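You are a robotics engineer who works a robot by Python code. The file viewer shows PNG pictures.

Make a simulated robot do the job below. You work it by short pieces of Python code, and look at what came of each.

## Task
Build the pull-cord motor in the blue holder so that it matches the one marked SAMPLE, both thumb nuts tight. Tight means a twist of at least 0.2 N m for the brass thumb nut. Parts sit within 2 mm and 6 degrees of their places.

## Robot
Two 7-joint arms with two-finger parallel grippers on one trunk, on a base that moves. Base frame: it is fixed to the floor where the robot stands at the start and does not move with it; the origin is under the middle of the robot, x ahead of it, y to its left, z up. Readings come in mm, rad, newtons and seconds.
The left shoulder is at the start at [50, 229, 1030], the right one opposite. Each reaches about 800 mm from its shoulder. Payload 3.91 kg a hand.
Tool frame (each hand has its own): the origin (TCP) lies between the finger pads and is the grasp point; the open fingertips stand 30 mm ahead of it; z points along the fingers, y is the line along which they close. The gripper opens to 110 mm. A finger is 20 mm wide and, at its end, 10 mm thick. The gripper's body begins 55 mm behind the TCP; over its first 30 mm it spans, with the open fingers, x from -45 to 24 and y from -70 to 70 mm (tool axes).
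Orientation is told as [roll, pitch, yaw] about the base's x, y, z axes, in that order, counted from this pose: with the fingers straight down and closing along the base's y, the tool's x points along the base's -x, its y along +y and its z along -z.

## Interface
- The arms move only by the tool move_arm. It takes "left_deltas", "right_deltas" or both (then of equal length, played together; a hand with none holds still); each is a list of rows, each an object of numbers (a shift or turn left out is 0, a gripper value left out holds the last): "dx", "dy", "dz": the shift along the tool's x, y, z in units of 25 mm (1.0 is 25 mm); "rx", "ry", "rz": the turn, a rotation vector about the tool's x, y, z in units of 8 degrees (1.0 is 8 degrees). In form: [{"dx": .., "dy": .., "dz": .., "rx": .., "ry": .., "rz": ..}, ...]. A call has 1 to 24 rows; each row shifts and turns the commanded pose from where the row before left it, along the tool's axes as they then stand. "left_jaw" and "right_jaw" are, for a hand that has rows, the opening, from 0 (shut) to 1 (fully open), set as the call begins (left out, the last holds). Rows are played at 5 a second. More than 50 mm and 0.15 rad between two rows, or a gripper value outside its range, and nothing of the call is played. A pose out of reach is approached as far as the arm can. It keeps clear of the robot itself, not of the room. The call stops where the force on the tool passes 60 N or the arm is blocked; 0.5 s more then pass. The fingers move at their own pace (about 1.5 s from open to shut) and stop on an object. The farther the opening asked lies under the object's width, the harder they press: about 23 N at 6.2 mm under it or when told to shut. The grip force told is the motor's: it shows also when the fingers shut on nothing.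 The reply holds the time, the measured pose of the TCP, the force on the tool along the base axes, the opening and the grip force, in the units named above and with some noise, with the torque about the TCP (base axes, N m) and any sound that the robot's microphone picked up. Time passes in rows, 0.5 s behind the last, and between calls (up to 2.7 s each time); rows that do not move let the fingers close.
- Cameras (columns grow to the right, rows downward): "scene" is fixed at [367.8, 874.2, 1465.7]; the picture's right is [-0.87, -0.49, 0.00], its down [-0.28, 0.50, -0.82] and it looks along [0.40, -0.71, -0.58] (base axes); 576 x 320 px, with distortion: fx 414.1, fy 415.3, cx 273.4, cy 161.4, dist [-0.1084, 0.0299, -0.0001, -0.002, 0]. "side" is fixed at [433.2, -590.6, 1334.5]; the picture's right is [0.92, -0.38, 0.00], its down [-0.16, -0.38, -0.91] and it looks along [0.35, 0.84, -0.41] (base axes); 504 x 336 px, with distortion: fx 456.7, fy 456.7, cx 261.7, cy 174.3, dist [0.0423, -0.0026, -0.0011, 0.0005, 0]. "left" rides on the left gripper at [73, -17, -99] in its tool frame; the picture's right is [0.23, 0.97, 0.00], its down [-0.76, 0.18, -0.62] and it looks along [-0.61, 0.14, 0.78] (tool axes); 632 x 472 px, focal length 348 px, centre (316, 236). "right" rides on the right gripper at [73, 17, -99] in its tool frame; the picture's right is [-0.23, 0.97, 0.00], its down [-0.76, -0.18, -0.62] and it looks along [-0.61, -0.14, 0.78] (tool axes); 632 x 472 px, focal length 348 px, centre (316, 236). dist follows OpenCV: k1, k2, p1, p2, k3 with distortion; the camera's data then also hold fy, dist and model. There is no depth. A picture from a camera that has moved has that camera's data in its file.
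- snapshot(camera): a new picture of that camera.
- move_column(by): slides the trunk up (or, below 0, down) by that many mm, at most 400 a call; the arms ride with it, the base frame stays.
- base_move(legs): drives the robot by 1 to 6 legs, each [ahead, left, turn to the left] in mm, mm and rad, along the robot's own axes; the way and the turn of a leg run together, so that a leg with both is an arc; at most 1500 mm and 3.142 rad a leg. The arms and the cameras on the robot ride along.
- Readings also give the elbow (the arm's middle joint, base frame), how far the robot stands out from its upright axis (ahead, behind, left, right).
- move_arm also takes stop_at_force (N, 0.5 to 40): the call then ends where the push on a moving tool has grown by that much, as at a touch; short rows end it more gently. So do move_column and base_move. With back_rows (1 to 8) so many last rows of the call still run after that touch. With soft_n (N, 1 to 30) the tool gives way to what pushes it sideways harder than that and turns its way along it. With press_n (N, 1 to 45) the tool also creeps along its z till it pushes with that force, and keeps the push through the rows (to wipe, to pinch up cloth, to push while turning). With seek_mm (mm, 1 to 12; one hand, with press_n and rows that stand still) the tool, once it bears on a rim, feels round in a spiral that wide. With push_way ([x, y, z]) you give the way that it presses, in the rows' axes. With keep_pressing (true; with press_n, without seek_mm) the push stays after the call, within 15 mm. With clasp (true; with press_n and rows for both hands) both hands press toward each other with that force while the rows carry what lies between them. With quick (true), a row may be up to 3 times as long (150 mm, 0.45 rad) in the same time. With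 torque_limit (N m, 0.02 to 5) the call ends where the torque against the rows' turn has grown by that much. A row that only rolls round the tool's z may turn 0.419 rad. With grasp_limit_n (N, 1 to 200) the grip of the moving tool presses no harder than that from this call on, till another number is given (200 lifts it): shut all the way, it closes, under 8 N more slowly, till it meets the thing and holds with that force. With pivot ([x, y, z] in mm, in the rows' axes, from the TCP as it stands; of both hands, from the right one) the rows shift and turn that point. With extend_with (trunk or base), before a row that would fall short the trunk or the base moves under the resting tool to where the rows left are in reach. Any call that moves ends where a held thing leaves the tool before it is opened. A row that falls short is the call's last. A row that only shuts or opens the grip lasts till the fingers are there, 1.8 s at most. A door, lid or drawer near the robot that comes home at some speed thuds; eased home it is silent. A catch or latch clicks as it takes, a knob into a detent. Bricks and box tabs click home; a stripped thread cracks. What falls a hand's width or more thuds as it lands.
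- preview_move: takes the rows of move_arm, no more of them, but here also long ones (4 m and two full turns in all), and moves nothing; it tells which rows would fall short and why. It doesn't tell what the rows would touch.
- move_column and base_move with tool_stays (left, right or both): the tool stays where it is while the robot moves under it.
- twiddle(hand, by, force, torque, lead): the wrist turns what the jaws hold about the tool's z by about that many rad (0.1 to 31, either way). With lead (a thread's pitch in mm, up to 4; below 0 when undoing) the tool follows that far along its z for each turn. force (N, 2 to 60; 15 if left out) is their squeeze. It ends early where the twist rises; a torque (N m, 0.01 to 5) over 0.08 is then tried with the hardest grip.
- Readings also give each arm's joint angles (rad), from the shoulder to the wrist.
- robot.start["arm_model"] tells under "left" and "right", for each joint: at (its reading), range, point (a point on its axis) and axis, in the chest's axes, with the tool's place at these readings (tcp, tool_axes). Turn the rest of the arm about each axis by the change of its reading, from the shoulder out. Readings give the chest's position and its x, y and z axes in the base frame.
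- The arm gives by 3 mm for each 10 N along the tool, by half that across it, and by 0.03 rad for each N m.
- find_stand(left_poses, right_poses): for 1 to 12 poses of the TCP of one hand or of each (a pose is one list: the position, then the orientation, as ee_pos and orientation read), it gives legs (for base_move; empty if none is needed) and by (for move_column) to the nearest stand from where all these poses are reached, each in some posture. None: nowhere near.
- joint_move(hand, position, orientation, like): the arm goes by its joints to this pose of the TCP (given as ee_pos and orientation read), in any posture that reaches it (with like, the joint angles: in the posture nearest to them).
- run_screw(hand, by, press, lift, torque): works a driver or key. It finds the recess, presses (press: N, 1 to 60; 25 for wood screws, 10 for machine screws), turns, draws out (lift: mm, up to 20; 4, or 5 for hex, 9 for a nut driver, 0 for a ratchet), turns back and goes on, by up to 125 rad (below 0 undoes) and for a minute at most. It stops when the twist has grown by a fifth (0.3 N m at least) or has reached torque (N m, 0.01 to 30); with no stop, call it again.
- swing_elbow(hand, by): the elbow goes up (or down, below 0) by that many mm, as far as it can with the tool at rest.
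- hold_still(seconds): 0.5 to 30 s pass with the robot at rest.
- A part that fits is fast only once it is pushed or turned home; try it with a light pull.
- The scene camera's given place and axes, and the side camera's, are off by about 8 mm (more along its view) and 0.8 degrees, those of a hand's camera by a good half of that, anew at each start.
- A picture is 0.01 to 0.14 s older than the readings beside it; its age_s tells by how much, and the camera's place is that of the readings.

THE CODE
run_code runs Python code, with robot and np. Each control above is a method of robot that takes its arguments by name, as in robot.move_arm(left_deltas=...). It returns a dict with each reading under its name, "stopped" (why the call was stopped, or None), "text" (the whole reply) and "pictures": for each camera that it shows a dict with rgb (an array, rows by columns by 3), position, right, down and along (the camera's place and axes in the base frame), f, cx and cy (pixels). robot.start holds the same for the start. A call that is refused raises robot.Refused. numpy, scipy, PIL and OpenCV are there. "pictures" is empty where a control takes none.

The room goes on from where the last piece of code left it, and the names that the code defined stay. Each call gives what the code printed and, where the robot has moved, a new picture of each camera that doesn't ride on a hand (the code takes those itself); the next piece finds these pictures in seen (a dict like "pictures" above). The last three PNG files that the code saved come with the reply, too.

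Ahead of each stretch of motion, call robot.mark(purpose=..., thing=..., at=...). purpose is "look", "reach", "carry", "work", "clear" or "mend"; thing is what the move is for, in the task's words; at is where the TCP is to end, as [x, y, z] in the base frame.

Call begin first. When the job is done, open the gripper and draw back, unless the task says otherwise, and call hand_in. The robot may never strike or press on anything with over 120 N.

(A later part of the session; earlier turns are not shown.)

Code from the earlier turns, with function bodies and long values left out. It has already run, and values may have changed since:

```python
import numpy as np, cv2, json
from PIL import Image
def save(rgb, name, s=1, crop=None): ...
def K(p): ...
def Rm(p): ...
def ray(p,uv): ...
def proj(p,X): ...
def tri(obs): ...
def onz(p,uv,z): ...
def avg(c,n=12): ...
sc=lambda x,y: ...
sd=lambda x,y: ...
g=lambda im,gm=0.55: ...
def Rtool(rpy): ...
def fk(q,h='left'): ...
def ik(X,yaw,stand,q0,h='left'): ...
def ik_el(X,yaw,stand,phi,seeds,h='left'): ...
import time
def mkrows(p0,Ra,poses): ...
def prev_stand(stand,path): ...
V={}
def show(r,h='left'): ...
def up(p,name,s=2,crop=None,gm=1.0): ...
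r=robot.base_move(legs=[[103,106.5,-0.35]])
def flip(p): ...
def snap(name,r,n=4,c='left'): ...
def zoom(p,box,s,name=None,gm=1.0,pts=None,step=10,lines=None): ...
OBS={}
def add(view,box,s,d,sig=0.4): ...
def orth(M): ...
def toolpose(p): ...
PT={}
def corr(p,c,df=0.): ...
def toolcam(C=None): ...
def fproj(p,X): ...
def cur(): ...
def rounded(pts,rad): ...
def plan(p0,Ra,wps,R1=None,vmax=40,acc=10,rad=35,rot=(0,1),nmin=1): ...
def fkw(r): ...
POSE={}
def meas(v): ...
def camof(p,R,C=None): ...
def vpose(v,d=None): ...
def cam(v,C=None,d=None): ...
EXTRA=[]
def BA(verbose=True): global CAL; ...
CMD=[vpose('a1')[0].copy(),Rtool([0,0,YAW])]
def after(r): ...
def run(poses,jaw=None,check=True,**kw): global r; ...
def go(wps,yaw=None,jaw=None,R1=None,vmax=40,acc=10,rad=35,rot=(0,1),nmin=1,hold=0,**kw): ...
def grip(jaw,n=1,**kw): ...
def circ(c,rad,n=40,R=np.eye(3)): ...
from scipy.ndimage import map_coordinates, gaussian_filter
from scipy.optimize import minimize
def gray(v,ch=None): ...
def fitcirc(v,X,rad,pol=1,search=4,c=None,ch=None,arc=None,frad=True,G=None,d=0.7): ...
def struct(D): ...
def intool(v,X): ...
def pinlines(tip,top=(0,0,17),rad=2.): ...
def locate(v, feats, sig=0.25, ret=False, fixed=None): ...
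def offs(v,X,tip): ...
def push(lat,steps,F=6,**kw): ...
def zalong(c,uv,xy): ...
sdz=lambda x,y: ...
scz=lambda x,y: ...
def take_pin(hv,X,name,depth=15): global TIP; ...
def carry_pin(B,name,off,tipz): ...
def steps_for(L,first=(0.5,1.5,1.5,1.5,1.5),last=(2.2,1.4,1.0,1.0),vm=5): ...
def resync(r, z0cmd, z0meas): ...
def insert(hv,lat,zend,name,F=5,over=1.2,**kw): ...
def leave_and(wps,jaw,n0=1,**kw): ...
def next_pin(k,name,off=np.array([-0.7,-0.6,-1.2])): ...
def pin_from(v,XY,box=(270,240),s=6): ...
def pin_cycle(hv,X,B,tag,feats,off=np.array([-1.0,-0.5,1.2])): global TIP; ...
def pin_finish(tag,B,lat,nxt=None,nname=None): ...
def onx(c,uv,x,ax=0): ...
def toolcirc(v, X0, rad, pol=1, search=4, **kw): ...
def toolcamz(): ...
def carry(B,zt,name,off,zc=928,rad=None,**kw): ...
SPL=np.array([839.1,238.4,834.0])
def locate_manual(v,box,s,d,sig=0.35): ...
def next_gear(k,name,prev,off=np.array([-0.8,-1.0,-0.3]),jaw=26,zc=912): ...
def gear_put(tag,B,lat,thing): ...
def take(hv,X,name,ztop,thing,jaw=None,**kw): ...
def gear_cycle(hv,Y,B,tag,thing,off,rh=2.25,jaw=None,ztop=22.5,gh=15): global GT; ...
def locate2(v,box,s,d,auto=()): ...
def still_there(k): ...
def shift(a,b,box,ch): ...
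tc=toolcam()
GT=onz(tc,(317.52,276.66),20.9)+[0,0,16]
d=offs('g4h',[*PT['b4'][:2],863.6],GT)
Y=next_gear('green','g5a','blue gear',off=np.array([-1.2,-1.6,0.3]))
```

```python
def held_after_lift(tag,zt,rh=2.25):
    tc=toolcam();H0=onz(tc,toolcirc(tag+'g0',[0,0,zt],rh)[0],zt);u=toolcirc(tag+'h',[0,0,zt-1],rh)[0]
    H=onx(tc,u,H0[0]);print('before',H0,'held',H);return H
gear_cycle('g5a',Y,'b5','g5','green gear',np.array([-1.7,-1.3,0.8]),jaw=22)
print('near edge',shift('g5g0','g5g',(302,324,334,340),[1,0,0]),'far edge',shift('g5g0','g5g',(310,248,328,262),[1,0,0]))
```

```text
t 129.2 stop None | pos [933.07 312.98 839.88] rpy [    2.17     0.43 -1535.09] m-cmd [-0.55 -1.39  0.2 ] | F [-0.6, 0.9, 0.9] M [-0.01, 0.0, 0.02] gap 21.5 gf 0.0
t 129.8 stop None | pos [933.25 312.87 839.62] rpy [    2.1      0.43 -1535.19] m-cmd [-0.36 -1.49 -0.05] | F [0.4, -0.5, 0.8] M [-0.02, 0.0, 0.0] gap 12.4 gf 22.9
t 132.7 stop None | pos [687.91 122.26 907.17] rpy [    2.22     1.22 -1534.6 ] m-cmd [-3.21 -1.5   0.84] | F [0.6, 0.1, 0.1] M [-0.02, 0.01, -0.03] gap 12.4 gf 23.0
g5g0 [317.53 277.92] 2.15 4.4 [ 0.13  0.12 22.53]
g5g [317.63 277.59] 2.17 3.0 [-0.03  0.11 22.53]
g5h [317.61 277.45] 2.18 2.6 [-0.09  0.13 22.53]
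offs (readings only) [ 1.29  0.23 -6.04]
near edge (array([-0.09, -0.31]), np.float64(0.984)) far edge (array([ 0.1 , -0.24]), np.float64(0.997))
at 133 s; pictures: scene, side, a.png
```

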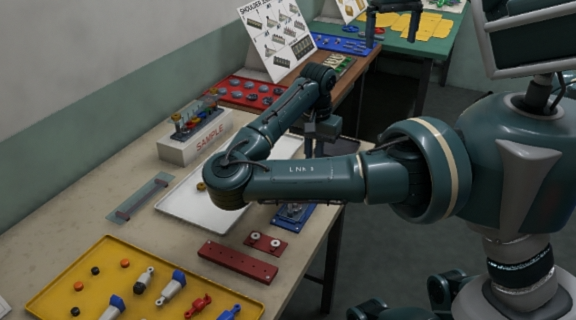

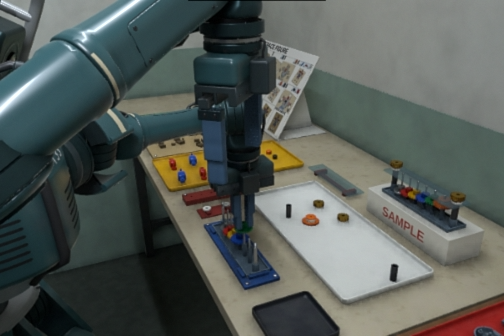

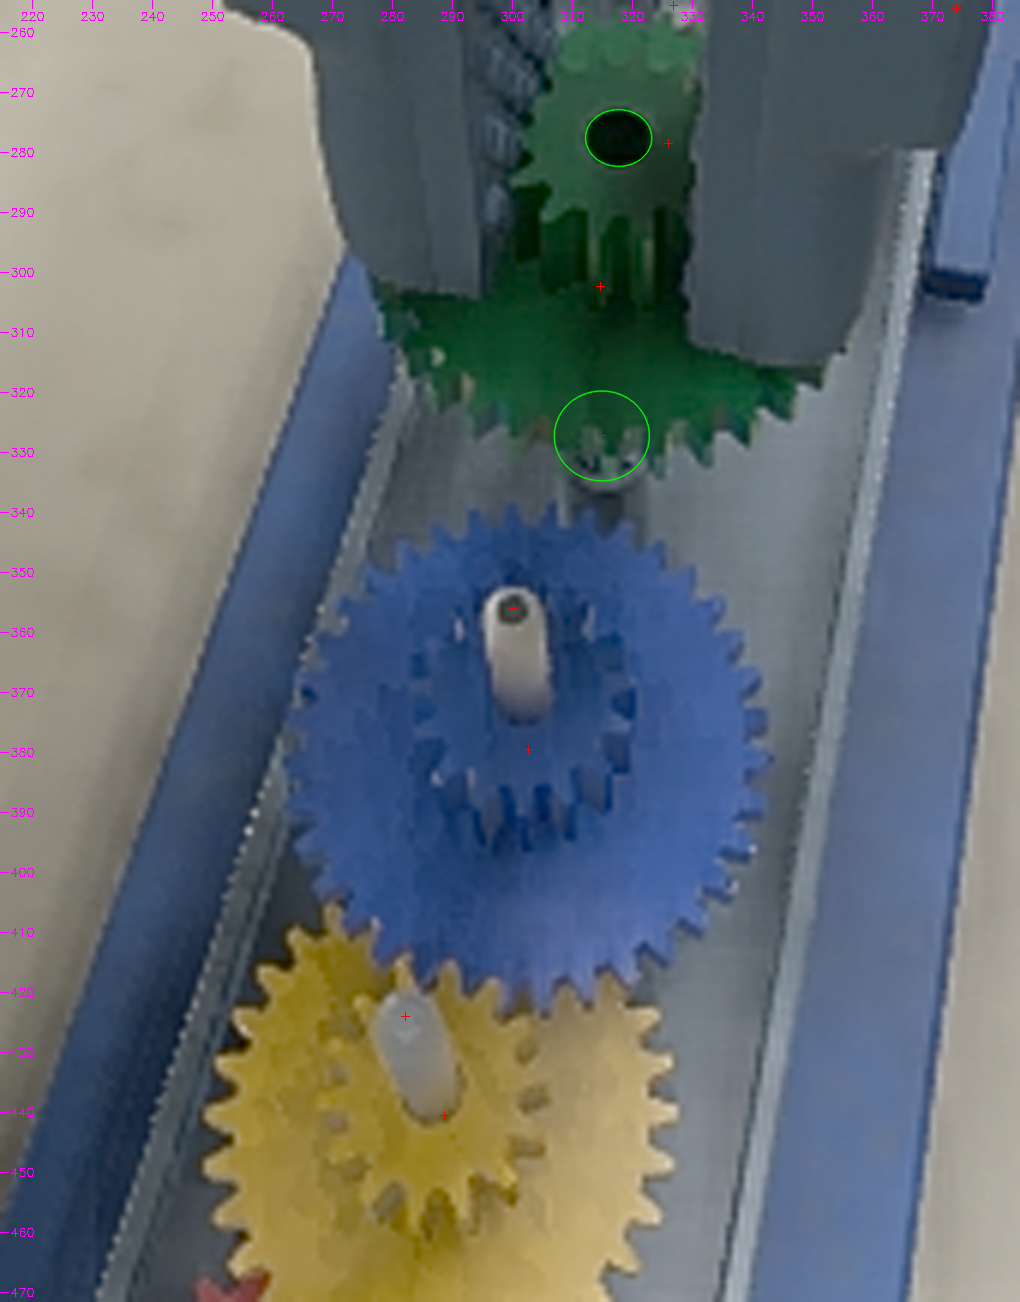

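```python
locate_manual('g5h',(215,255),6,dict(b5=(604,442)))
GT=held_after_lift('g5',22.5)+[0,0,16];d=offs('g5h',[*PT['b5'][:2],863.6],GT);print(GT,d)
for i,XY in((3,(404,1022)),(4,(512,609))): print(i,onz(cam('g5h'),(215+(XY[0]+.5)/6-.5,255+(XY[1]+.5)/6-.5),863.6)-PT['b%d'%i])
gear_put('g5','b5',d[:2]-[0,0.15],'green gear')
```

```text
g5h corr [ 0.34 -0.44  0.22 -0.05 -0.04 -0.  ] {'b5': 0.04}
before [ 0.15  0.11 22.5 ] held [ 0.15  0.08 22.13]
[ 0.15  0.08 38.13] [ 1.01  0.44 -5.67]
3 [ 0.32 -0.15 36.28]
4 [ 0.43 -0.44 31.31]
t 136.1 stop None | pos [690.76 122.53 874.6 ] rpy [    2.97     0.25 -1534.25] m-cmd [-1.36 -1.52  1.46] | F [-0.4, 0.4, 2.5] M [-0.01, -0.01, 0.01] gap 12.4 gf 22.5
z 874.6027001436014 expected 875.3974288604624
at 136 s; pictures: scene, side, a.png
```

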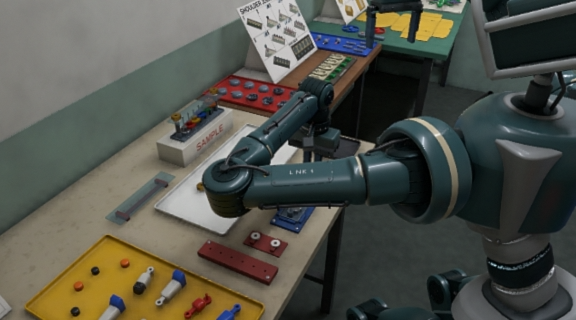

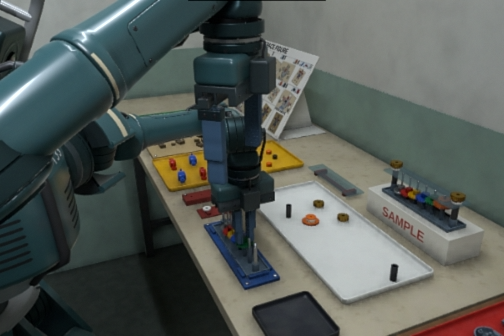

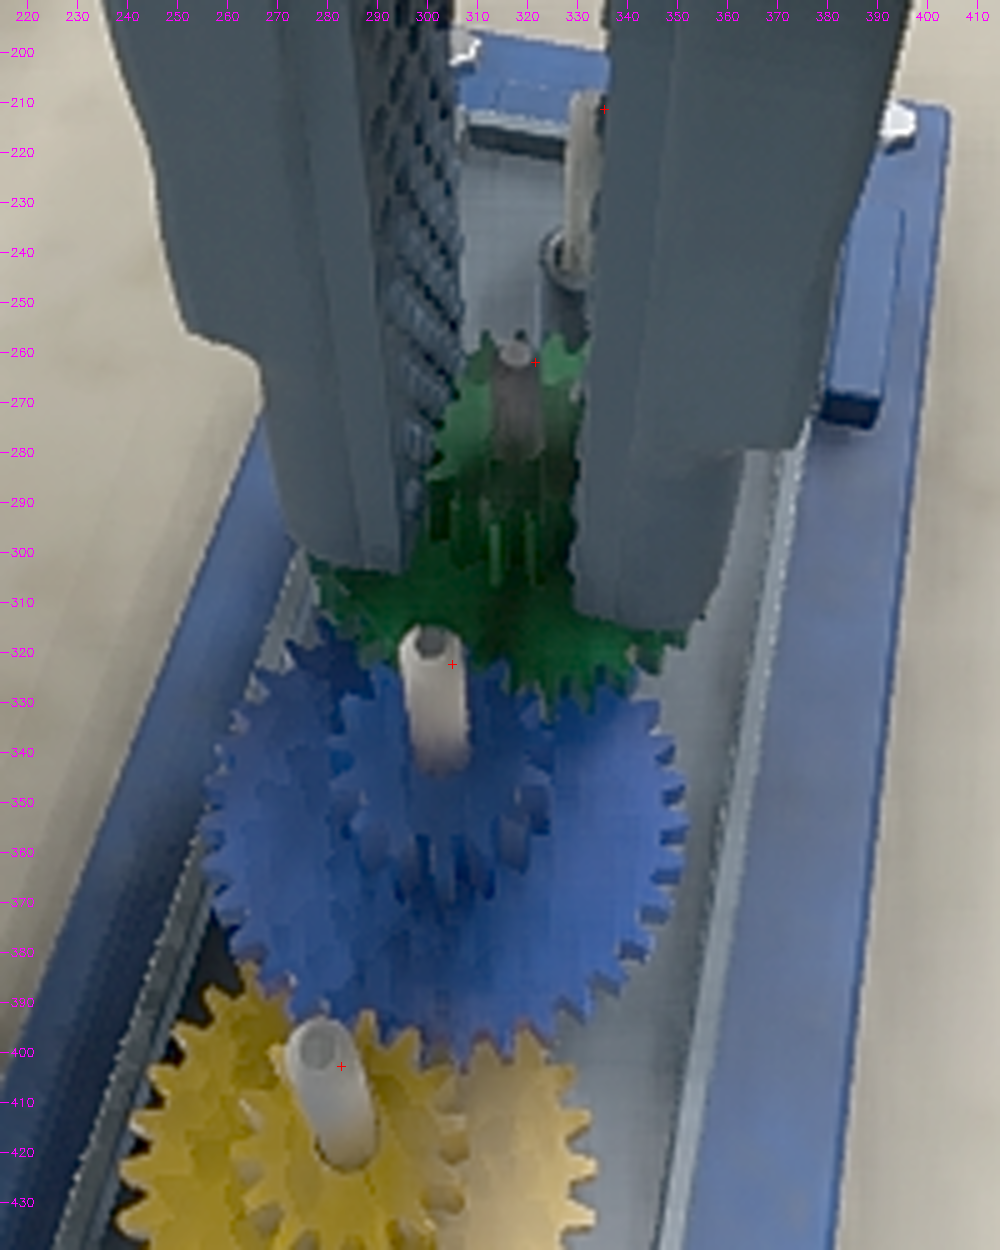

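```python
assert still_there('orange')
Y=next_gear('orange','g6a','green gear',off=np.array([-1.2,-1.6,0.8]),jaw=34)
save(V['g6a']['rgb'],'c.png',1.5)
```

```text
orange match with start picture 0.997
t 136.9 stop None | pos [690.04 122.27 873.57] rpy [    3.52    -0.06 -1535.35] m-cmd [-2.08 -1.78  0.43] | F [0.0, 0.7, -0.3] M [0.03, 0.02, 0.01] gap 34.0 gf 0.1
t 139.6 stop None | pos [875.38 198.26 854.64] rpy [    3.19     0.22 -1534.93] m-cmd [-2.17 -0.85 -0.11] | F [0.0, 1.1, 0.3] M [-0.03, 0.02, 0.0] gap 34.0 gf 0.0
orange hole [317.68 294.84] 2.57 5.0 [875.67 197.72 817.2 ] in tool [-0.56  0.15 37.44]
at 140 s; pictures: scene, side, a.png, b.png, c.png
```

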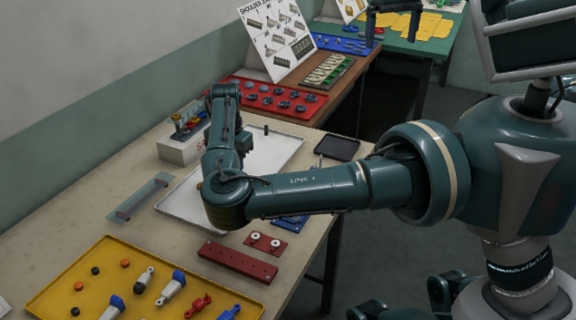

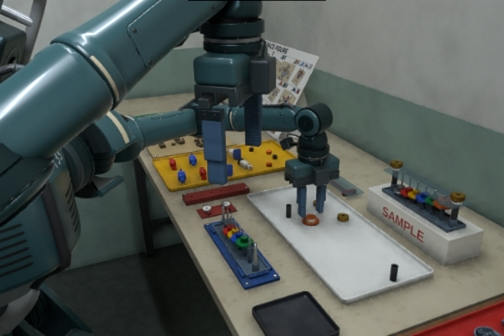

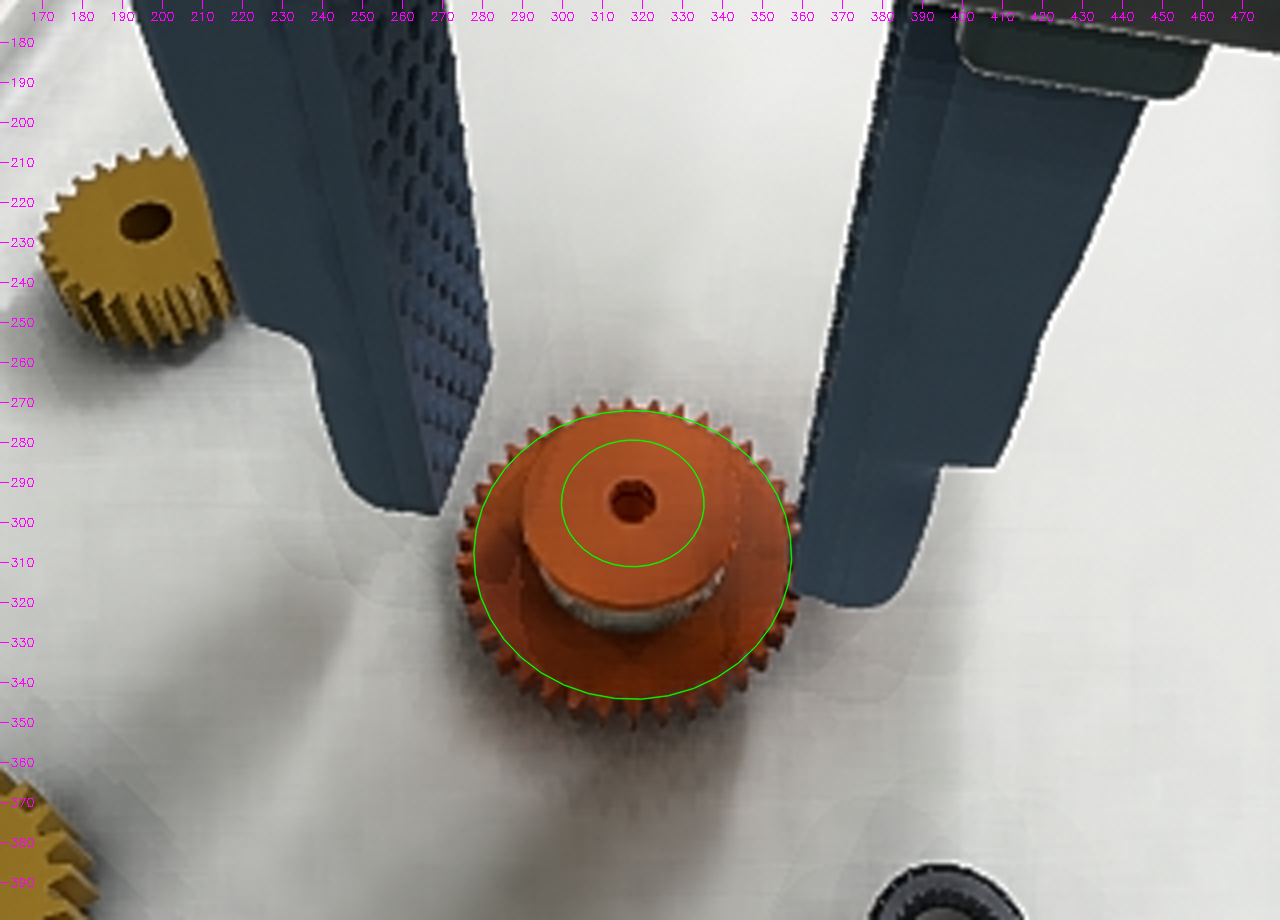

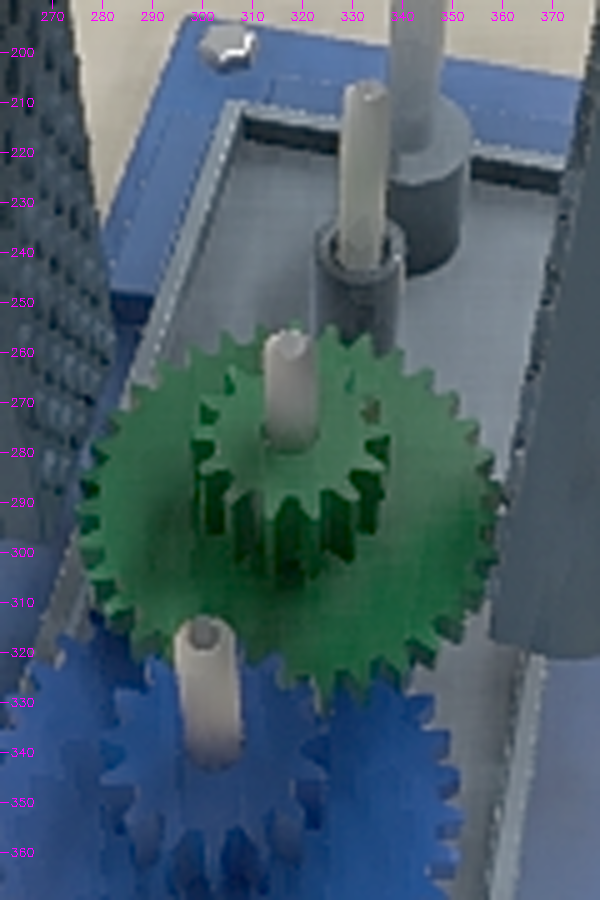

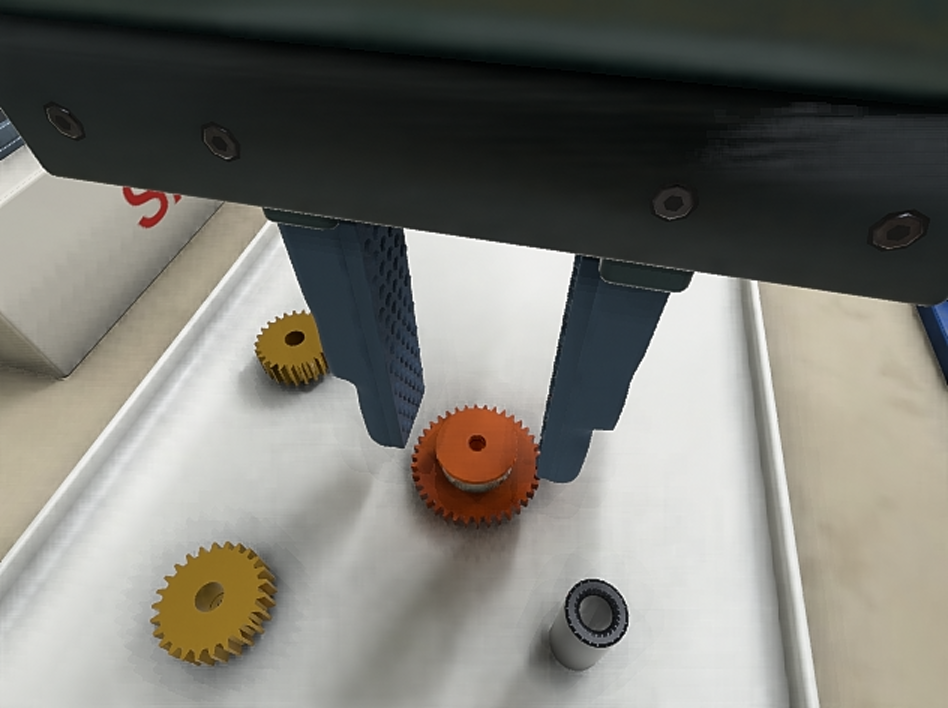

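```python
for v,k,X0 in(('g6a','nutB',PT['nutB']),('g6a','nutA',PT['nutA']),('g5a','nutA',PT['nutA'])):
    u,rr,s=fitcirc(v,X0,3.0,1,search=7,ch=[.5,.5,0]);print(v,k,u,rr,s,onz(cam(v),u,817));OBS[(v,k)]=(u[0],u[1],0.35)
u,rr,s=fitcirc('g6a',SPL,6,1,search=7);print('spacer',u,rr,s,onz(cam('g6a'),u,834));OBS[('g6a','spL2')]=(u[0],u[1],0.35);OBS[('g1h','spL2')]=(240.5/6-.5,125+1022.5/6-.5,0.4)
Y=onz(cam('g6a'),OBS[('g6a','orange')][:2],817.7)
gear_cycle('g6a',Y,'b6','g6','orange drum',np.array([-2.2,-1.6,1.0]),jaw=30,rh=2.55,ztop=22,gh=16.5)
print('near edge',shift('g6g0','g6g',(302,328,334,344),[1,0,0]),'far edge',shift('g6g0','g6g',(304,245,332,260),[1,0,0]))
```

```text
g6a nutB [195.99 225.02] 3.270486683081034 6.678517978916818 [945.24 175.17 817.  ]
g6a nutA [139.12 397.35] 3.319162687248883 3.9363306527434245 [926.9 254.3 817. ]
g5a nutA [355.35 204.39] 3.2068223297717227 6.052227956762979 [928.42 254.69 817.  ]
spacer [399.06 405.99] 5.895819543183999 2.7459764586484976 [839.14 237.49 834.  ]
t 140.5 stop None | pos [875.97 197.15 840.03] rpy [    4.11     0.61 -1534.92] m-cmd [-1.73 -1.67  0.22] | F [-0.8, 0.5, 0.6] M [0.0, 0.0, 0.0] gap 30.0 gf 0.1
t 141.1 stop None | pos [875.94 197.25 840.08] rpy [    4.23     0.57 -1534.82] m-cmd [-1.76 -1.58  0.28] | F [-0.4, -0.4, 0.7] M [0.03, -0.01, 0.01] gap 22.0 gf 23.7
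t 143.7 stop None | pos [688.87  96.69 907.63] rpy [    2.53     0.47 -1534.92] m-cmd [-3.68 -1.18  0.29] | F [0.6, 0.1, 0.4] M [0.01, -0.02, -0.02] gap 21.9 gf 23.0
g6g0 [317.08 279.14] 2.56 4.9 [ 0.9   0.12 22.24]
g6g [318.14 278.28] 2.5 4.1 [ 0.41 -0.19 22.24]
g6h [317.92 278.2 ] 2.58 3.9 [ 0.4  -0.1  22.24]
offs (readings only) [ 1.5  -0.84 -5.29]
near edge (array([ 1.36, -0.05]), np.float64(0.951)) far edge (array([ 0.51, -0.79]), np.float64(0.898))
at 144 s; pictures: scene, side, a.png
```

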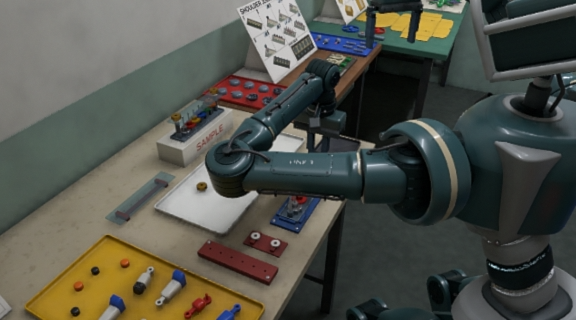

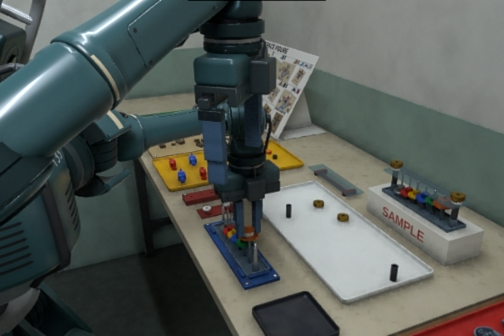

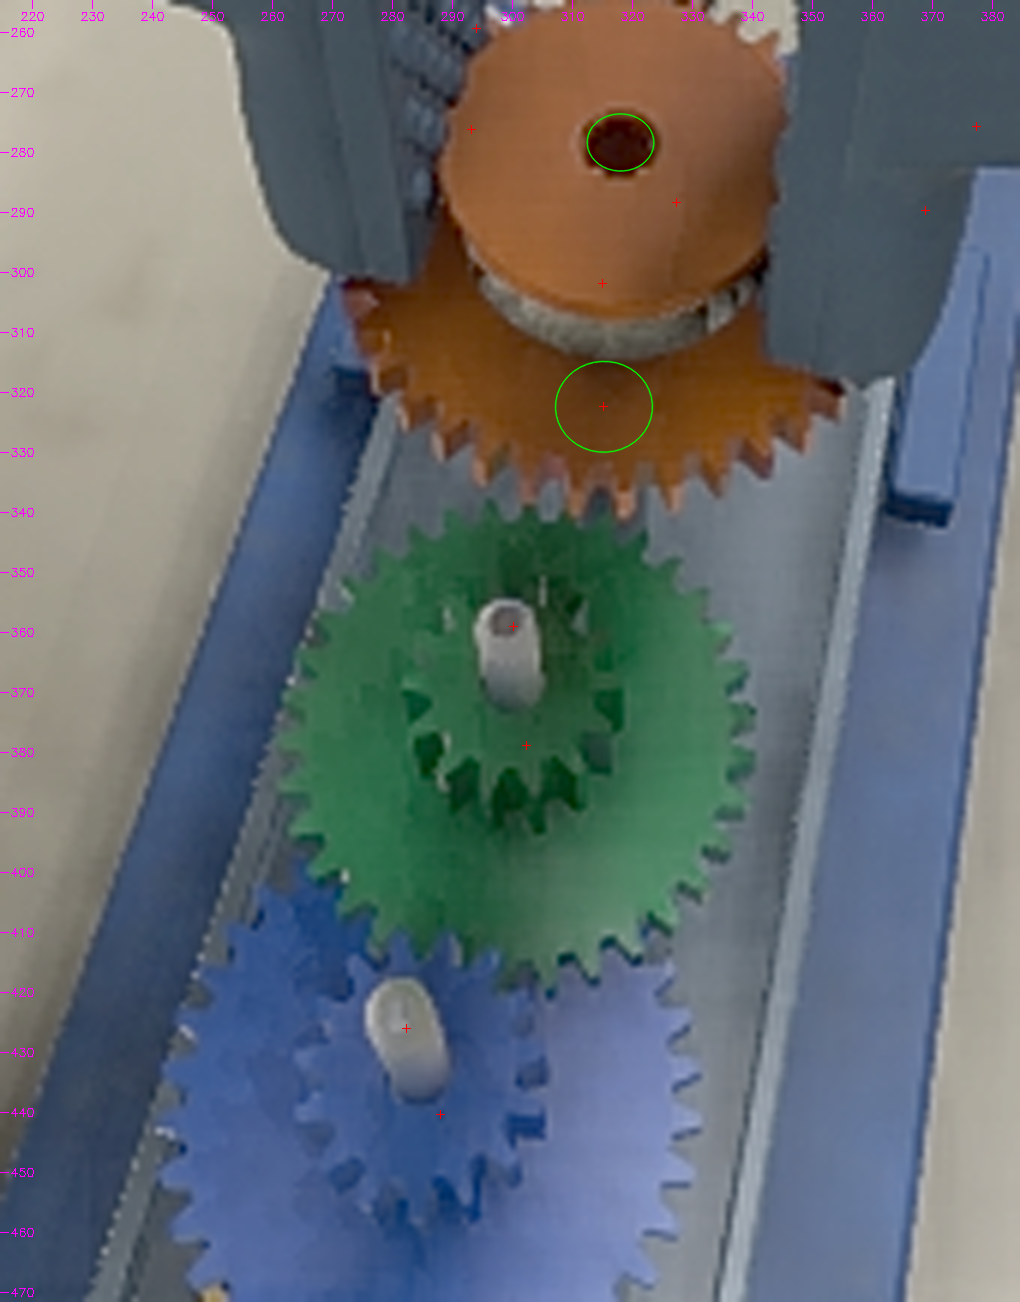

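```python
GT=np.array([0.4,-0.1,38.2])
gear_put('g6','b6',[1.6,-1.0],'orange drum')
```

```text
t 145.7 stop stopped in row 7 (left hand): the force on the tool changed by as much as was asked; the commanded pose now lies on the row's line, as far along as the tool got | pos [692.2   95.35 901.99] rpy [    4.12     1.14 -1535.28] m-cmd [-1.95 -1.51 23.02] | F [-0.2, 0.3, 1.2] M [0.02, 0.01, 0.0] gap 21.9 gf 23.3
   >> stopped in row 7 (left hand): the force on the tool changed by as much as was asked; the commanded pose now lies on the row's line, as far along as the tool got
z 901.9901324259745 expected 880.4650841600843
at 146 s; pictures: scene, side, a.png
```

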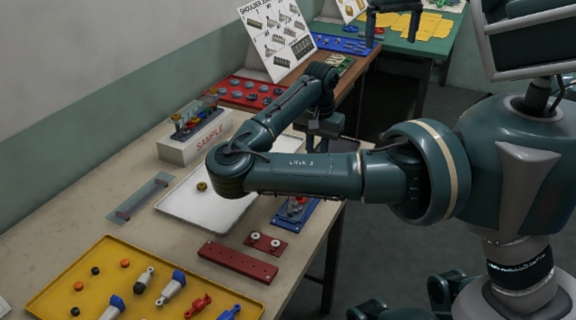

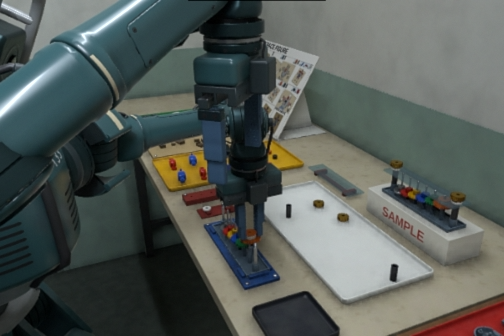

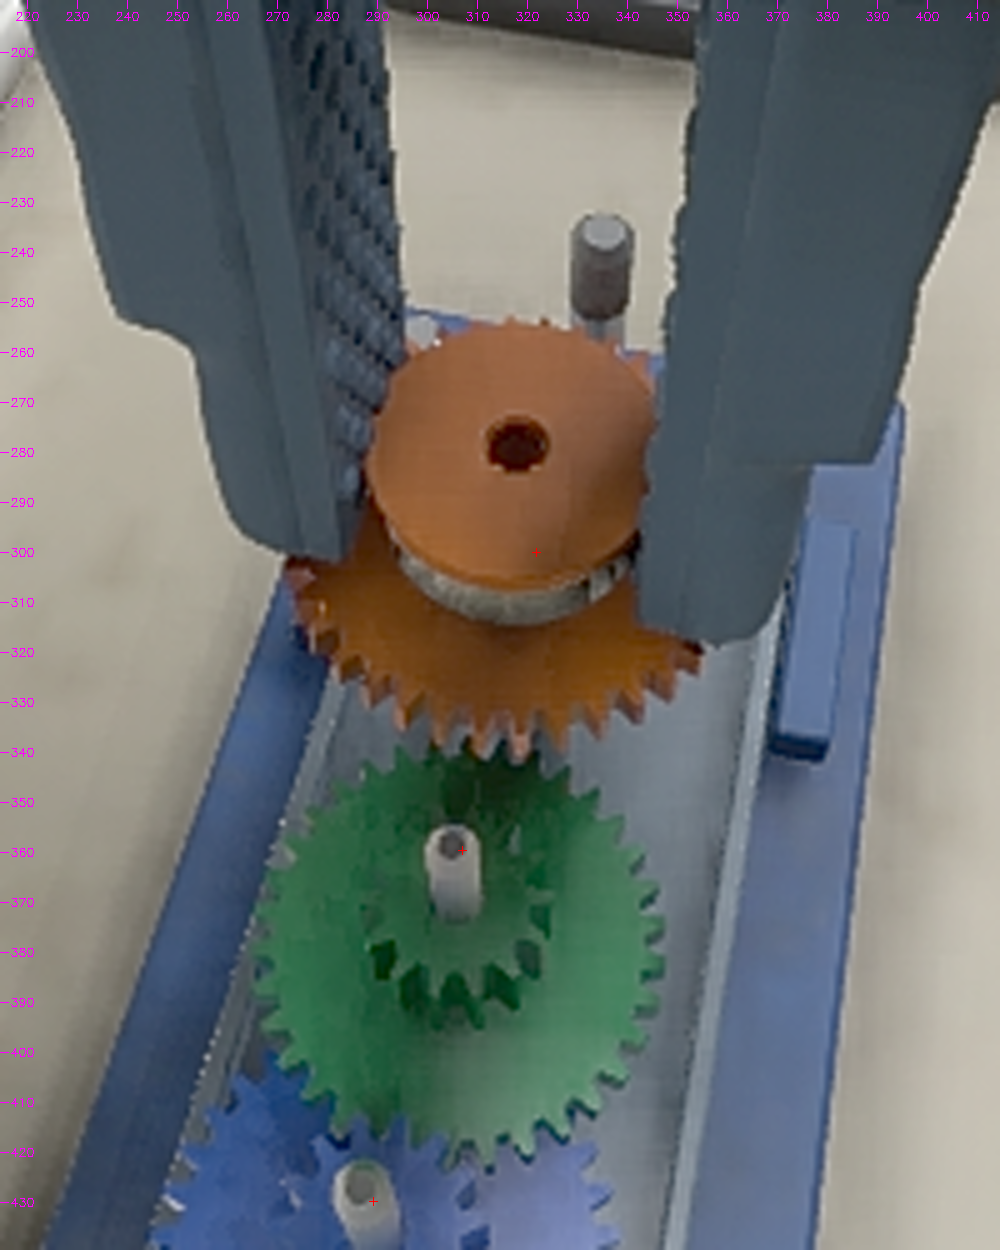

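```python
locate_manual('g6i',(215,190),5,dict(studR=(602,233),hsFR=(421,327)))
d=offs('g6i',[*PT['b6'][:2],863.6],GT);print(d)
for i,XY in((4,(360,1185)),(5,(451,844))): print(i,onz(cam('g6i'),(215+(XY[0]+.5)/5-.5,190+(XY[1]+.5)/5-.5),863.6)-PT['b%d'%i])
print(toolcirc('g6i',[0,0,22],2.55), shift('g6h','g6i',(302,326,334,337),[1,0,0]))
print(CMD[0])
```

```text
g6i corr [-0.36  1.16  0.21  0.76 -0.27  0.43] {'studR': 0.52, 'hsFR': 0.96}
[-1.55 -0.71 -0.4 ]
4 [ 0.8   0.47 31.31]
5 [ 0.6   0.94 26.33]
(array([318.01, 278.24]), np.float64(2.5499411539908596), np.float64(3.8161765736380784)) (array([ 0.05, -0.42]), np.float64(0.832))
[694.14  96.86 901.7 ]
at 146 s; pictures: none, as the robot has not moved
```

```python
add('g4h',(215,255),6,dict(ax2b=(428,1013),ax3b=(520,618)))
add('g5h',(215,255),6,dict(ax3b=(404,1022),ax4b=(512,609)))
add('g6h',(215,255),6,dict(ax4b=(398,1008),ax5b=(504,621)),0.5)
add('g6i',(215,190),5,dict(ax4b=(360,1185),ax5b=(451,844)))
add('g6ar',(260,190),5,dict(ax5b=(292,346),ax4b=(203,634),ax6=(369,93),b6=(360,248),hsFR=(228,44)))
add('g5ar',(260,190),5,dict(ax4b=(291,309),ax3b=(198,624),b5=(355,268),b6=(412,35)))
add('g4ar',(260,190),5,dict(ax3b=(292,268),ax2b=(213,570),b4=(360,263)))
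add('a8',(285,250),8,dict(ax6=(254,73)));add('p2i',(240,240),7,dict(ax6=(1033,291)))
def struct2(D):
    z=[D[k][2] for k in('ax2b','ax3b','ax4b','ax5b','ax6','ax2','ax3','ax4')];return (np.array(z[1:])-z[0])/0.15
EXTRA[:]=[struct,struct2]
t=time.time();SDV=BA(False);print(time.time()-t)
for v in('g6h','g6i','g6ar','g5ar','g5h'):
    ks=[k for (vv,k) in OBS if vv==v and k in PT];print(v,POSE[v]*[1,1,1,1e3,1e3,1e3],{k:(fproj(cam(v),PT[k])[0]-OBS[(v,k)][:2]).round(1).tolist() for k in ks})
for i,k in((1,'ax1b'),(2,'ax2b'),(3,'ax3b'),(4,'ax4b'),(5,'ax5b'),(6,'ax6')): print(k,PT[k],(PT[k]-PT['b%d'%i])[:2])
print(toolcam()['position'],offs('g6i',PT['ax6'],GT),offs('g6i',[*PT['b6'][:2],863.6],GT))
```

```text
16.714483976364136
g6h [-0.04  0.61 -0.42  0.06  0.03 -0.03] {'ax4b': [-0.1, 0.0], 'ax5b': [0.2, 0.1]}
g6i [-0.34  0.55 -0.39  0.73 -0.22  0.72] {'studR': [0.1, -0.1], 'hsFR': [-0.6, 0.8], 'ax4b': [0.2, -0.5], 'ax5b': [0.1, 0.1]}
g6ar [-0.27  0.72 -0.19 -1.15 -0.22  0.23] {'ax5b': [-0.2, 0.2], 'ax4b': [0.3, 0.8], 'ax6': [-0.0, -0.8], 'b6': [0.0, 0.3], 'hsFR': [-0.0, -1.3]}
g5ar [-0.34  0.12 -0.31  0.15  0.15  0.08] {'ax4b': [-0.3, -0.3], 'ax3b': [0.2, 0.1], 'b5': [0.3, 0.5], 'b6': [-0.1, -0.1]}
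g5h [ 0.6  -0.36  0.27 -0.09  0.11 -0.34] {'b5': [0.4, -0.1], 'ax3b': [-0.2, -0.0], 'ax4b': [-0.1, 0.2]}
ax1b [688.31 220.19 863.37] [1.98 0.96]
ax2b [687.11 196.17 864.09] [-0.02  0.97]
ax3b [688.51 172.14 864.03] [0.6  0.01]
ax4b [689.35 146.95 864.13] [ 0.64 -0.07]
ax5b [689.82 123.24 864.2 ] [0.34 0.8 ]
ax6 [690.32  96.29 863.95] [-0.04  0.08]
[ 71.56 -15.78 -95.98] [-1.58 -0.08  0.55] [-1.54 -0.16  0.2 ]
at 146 s; pictures: none, as the robot has not moved
```

```python
robot.mark(purpose='mend',thing='orange drum onto its axle',at=[690.3,96,880.5])
z0=vpose('g6i')[0][2];zc=CMD[0][2];p=CMD[0].copy()
poses=[(p+[-0.8,0,1.0],CMD[1]),(p+[-1.6,-0.1,1.0],CMD[1])];p=poses[-1][0]
for s in steps_for(z0+1-880.0+1.2,first=(1,1.2,1.5,2),last=(2.2,1.8,1.5,1.2,1.0)):
    p=p-[0,0,s];poses.append((p,CMD[1]))
run(poses,stop_at_force=4);resync(r,zc,z0);snap('g6j',r)
zoom(V['g6j'],(215,170,415,440),4.5,'a.png',gm=0.6);
```

```text
t 149.2 stop stopped in row 14 (left hand): the force on the tool changed by as much as was asked; the commanded pose now lies on the row's line, as far along as the tool got | pos [690.97  95.28 880.57] rpy [    3.11     0.5  -1535.03] m-cmd [-1.58 -1.48  1.67] | F [-0.6, 0.4, 0.9] M [-0.01, -0.02, -0.02] gap 21.4 gf 22.9
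   >> stopped in row 14 (left hand): the force on the tool changed by as much as was asked; the commanded pose now lies on the row's line, as far along as the tool got
at 149 s; pictures: scene, side, a.png
```

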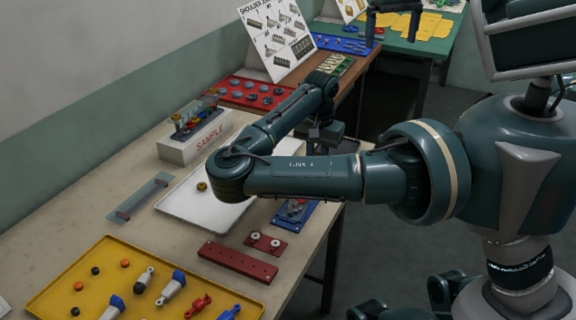

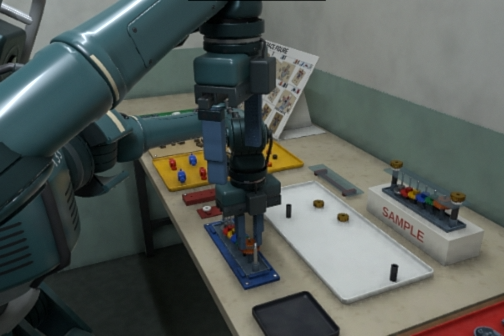

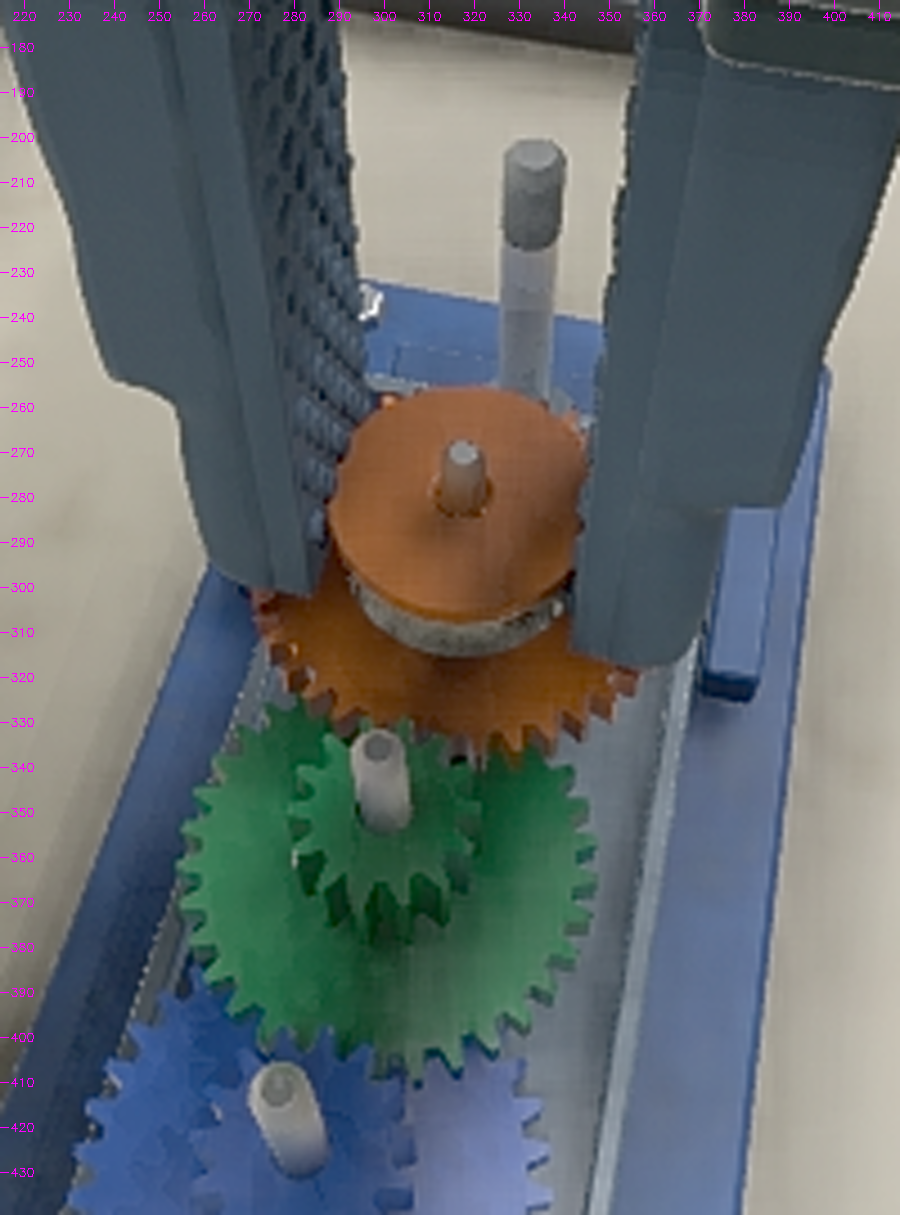

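```python
assert still_there('spR')
def next_part(X,name,prev,thing,off,jaw,zc=924,hover=8,dxy=(0,0),yaw=None,rad=None):
    c=CMD[0].copy()
    robot.mark(purpose='clear',thing=prev+', seated',at=[float(c[0]),float(c[1]),zc]);grip(jaw);snap(name+'r',r)
    robot.mark(purpose='reach',thing=thing,at=[X[0],X[1],X[2]+20])
    t=np.array(X)+[dxy[0],dxy[1],30+hover]-off
    go([[c[0],c[1],zc],[t[0],t[1],zc],t],rad=rad or [min(22,zc-c[2]-14),zc-t[2]-8],vmax=45,acc=10,hold=1,yaw=yaw,rot=(0.2,0.9))
    snap(name,r)
X=PT['spR'].copy();X[2]=834.1
next_part(X,'s1a','orange drum','right black spacer',np.array([-1.3,-1.5,1.8]),28,dxy=(0,-2.5))
u,rr,s=fitcirc('s1a',X,6,1,search=7);Y=onz(cam('s1a'),u,834.1);print(u,rr,s,Y,intool('s1a',Y))
u2,rr2,s2=fitcirc('s1a',Y,3.5,1,search=1);print(u2,rr2,s2)
c=cam('s1a')
zoom(V['s1a'],(260,250,380,370),7,'a.png',gm=0.6,lines=[fproj(c,circ(Y,6)),fproj(c,circ(Y-[0,0,33],6))]);
```

```text
spR match with start picture 0.999
t 149.7 stop None | pos [690.9   95.29 880.51] rpy [    3.04     0.55 -1535.09] m-cmd [-1.64 -1.47 -0.16] | F [-1.1, -0.2, 1.0] M [0.0, 0.01, -0.03] gap 27.5 gf 0.1
t 152.5 stop None | pos [916.34 -50.86 871.55] rpy [    2.64    -3.74 -1537.2 ] m-cmd [-1.94 -2.66  1.25] | F [-0.1, 0.2, -0.2] M [0.03, 0.0, 0.01] gap 27.5 gf 0.1
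[314.27 300.81] 6.0566378380079815 2.299912531502524 [917.28 -48.39 834.1 ] [ 2.58  0.92 37.44]
[314.9  301.42] 3.738518899062722 2.896495770611225
at 152 s; pictures: scene, side, a.png
```

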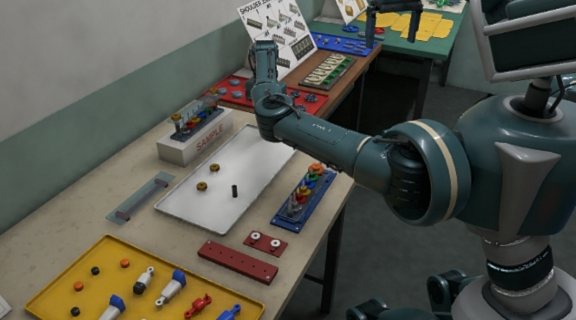

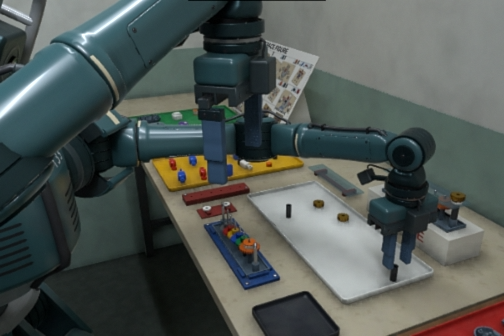

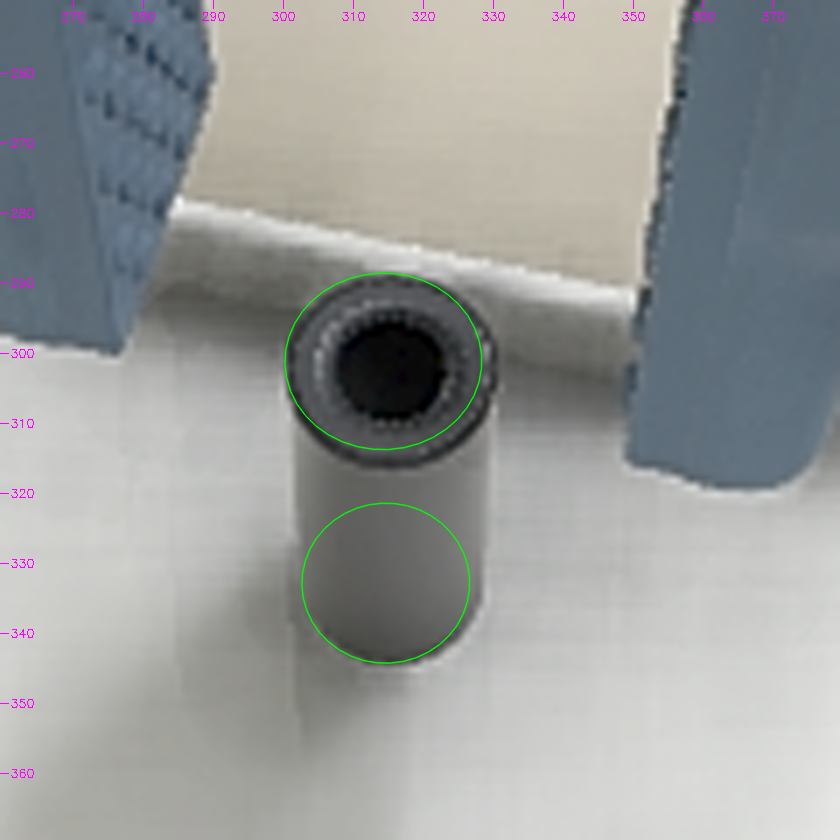

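```python
Y=onz(cam('s1a'),(315.4,301.9),834.1);print(intool('s1a',Y))
def spacer_cycle(hv,Y,S,tag,thing,off,xo,ztop=19):
    global GT
    d=offs(hv,Y,np.array([xo,0,ztop]));go([CMD[0]+d],acc=6,jaw=22);snap(tag+'g0',r);grip(0);snap(tag+'g',r)
    zt=(intool(tag+'g0',Y)[2]+intool(tag+'g',Y)[2]+ztop)/3
    robot.mark(purpose='carry',thing=thing+' to its stud',at=[PT[S][0],PT[S][1]-xo,827+zt+33])
    carry(PT[S]-[0,xo,0],871.3+zt+33+6,tag+'h',off,zc=948,rad=[55,16])
    tc=toolcam();L=[]
    for v in(tag+'g0',tag+'g',tag+'h'):
        u,rr,s=toolcirc(v,[xo,0,zt],3.3,frad=False);H=onz(tc,u,zt);print(v,u,round(rr,2),round(s,1),H)
        L.append(zoom(V[v],(285,250,350,385),7,gm=0.5,lines=[fproj(tc,circ(H,3.3)),fproj(tc,circ(H+[0,0,32.5],6.5))],pts=fproj(cam(v),[PT[S],PT['sh'+S[-1]]])))
    GT=H+[0,0,33];Image.fromarray(np.hstack(L)).save('a.png')
    c=cam(tag+'h')
    zoom(V[tag+'h'],(215,200,415,472),4.5,'b.png',gm=0.6,pts=fproj(c,[PT[k] for k in PT if k[:2] in('hs','ri','st','sh') or k in('ax1b','ax2b','ax3b','ax4b','ax5b','ax6')]))
    print('offs (readings only)',offs(tag+'h',PT[S],GT))
spacer_cycle('s1a',Y,'studR','s1','right black spacer',np.array([-2.6,-1.0,0.0]),2.5)
```

```text
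[ 2.97  0.33 37.44]
t 153.5 stop None | pos [917.01 -49.93 852.42] rpy [    2.87    -3.52 -1536.58] m-cmd [-1.64 -2.14  0.56] | F [0.7, -0.2, -0.1] M [-0.03, 0.0, 0.02] gap 21.4 gf 0.0
t 154.3 stop None | pos [917.02 -49.84 852.54] rpy [    2.93    -4.21 -1536.53] m-cmd [-1.63 -2.05  0.68] | F [-0.1, -0.3, -0.1] M [0.03, 0.02, 0.02] gap 11.2 gf 23.1
t 157.0 stop None | pos [691.31  65.14 929.11] rpy [    3.1     -3.34 -1536.92] m-cmd [-2.57 -0.85  0.23] | F [0.2, -0.5, -1.0] M [0.02, 0.02, 0.01] gap 11.1 gf 22.8
s1g0 [315.88 279.18] 3.3 2.1 [ 3.21  0.07 18.58]
s1g [315.76 275.62] 3.3 1.5 [ 1.66  0.48 18.58]
s1h [314.72 275.63] 3.3 1.7 [ 1.76  0.87 18.58]
offs (readings only) [-1.    0.73 -6.25]
at 157 s; pictures: scene, side, a.png, b.png
```

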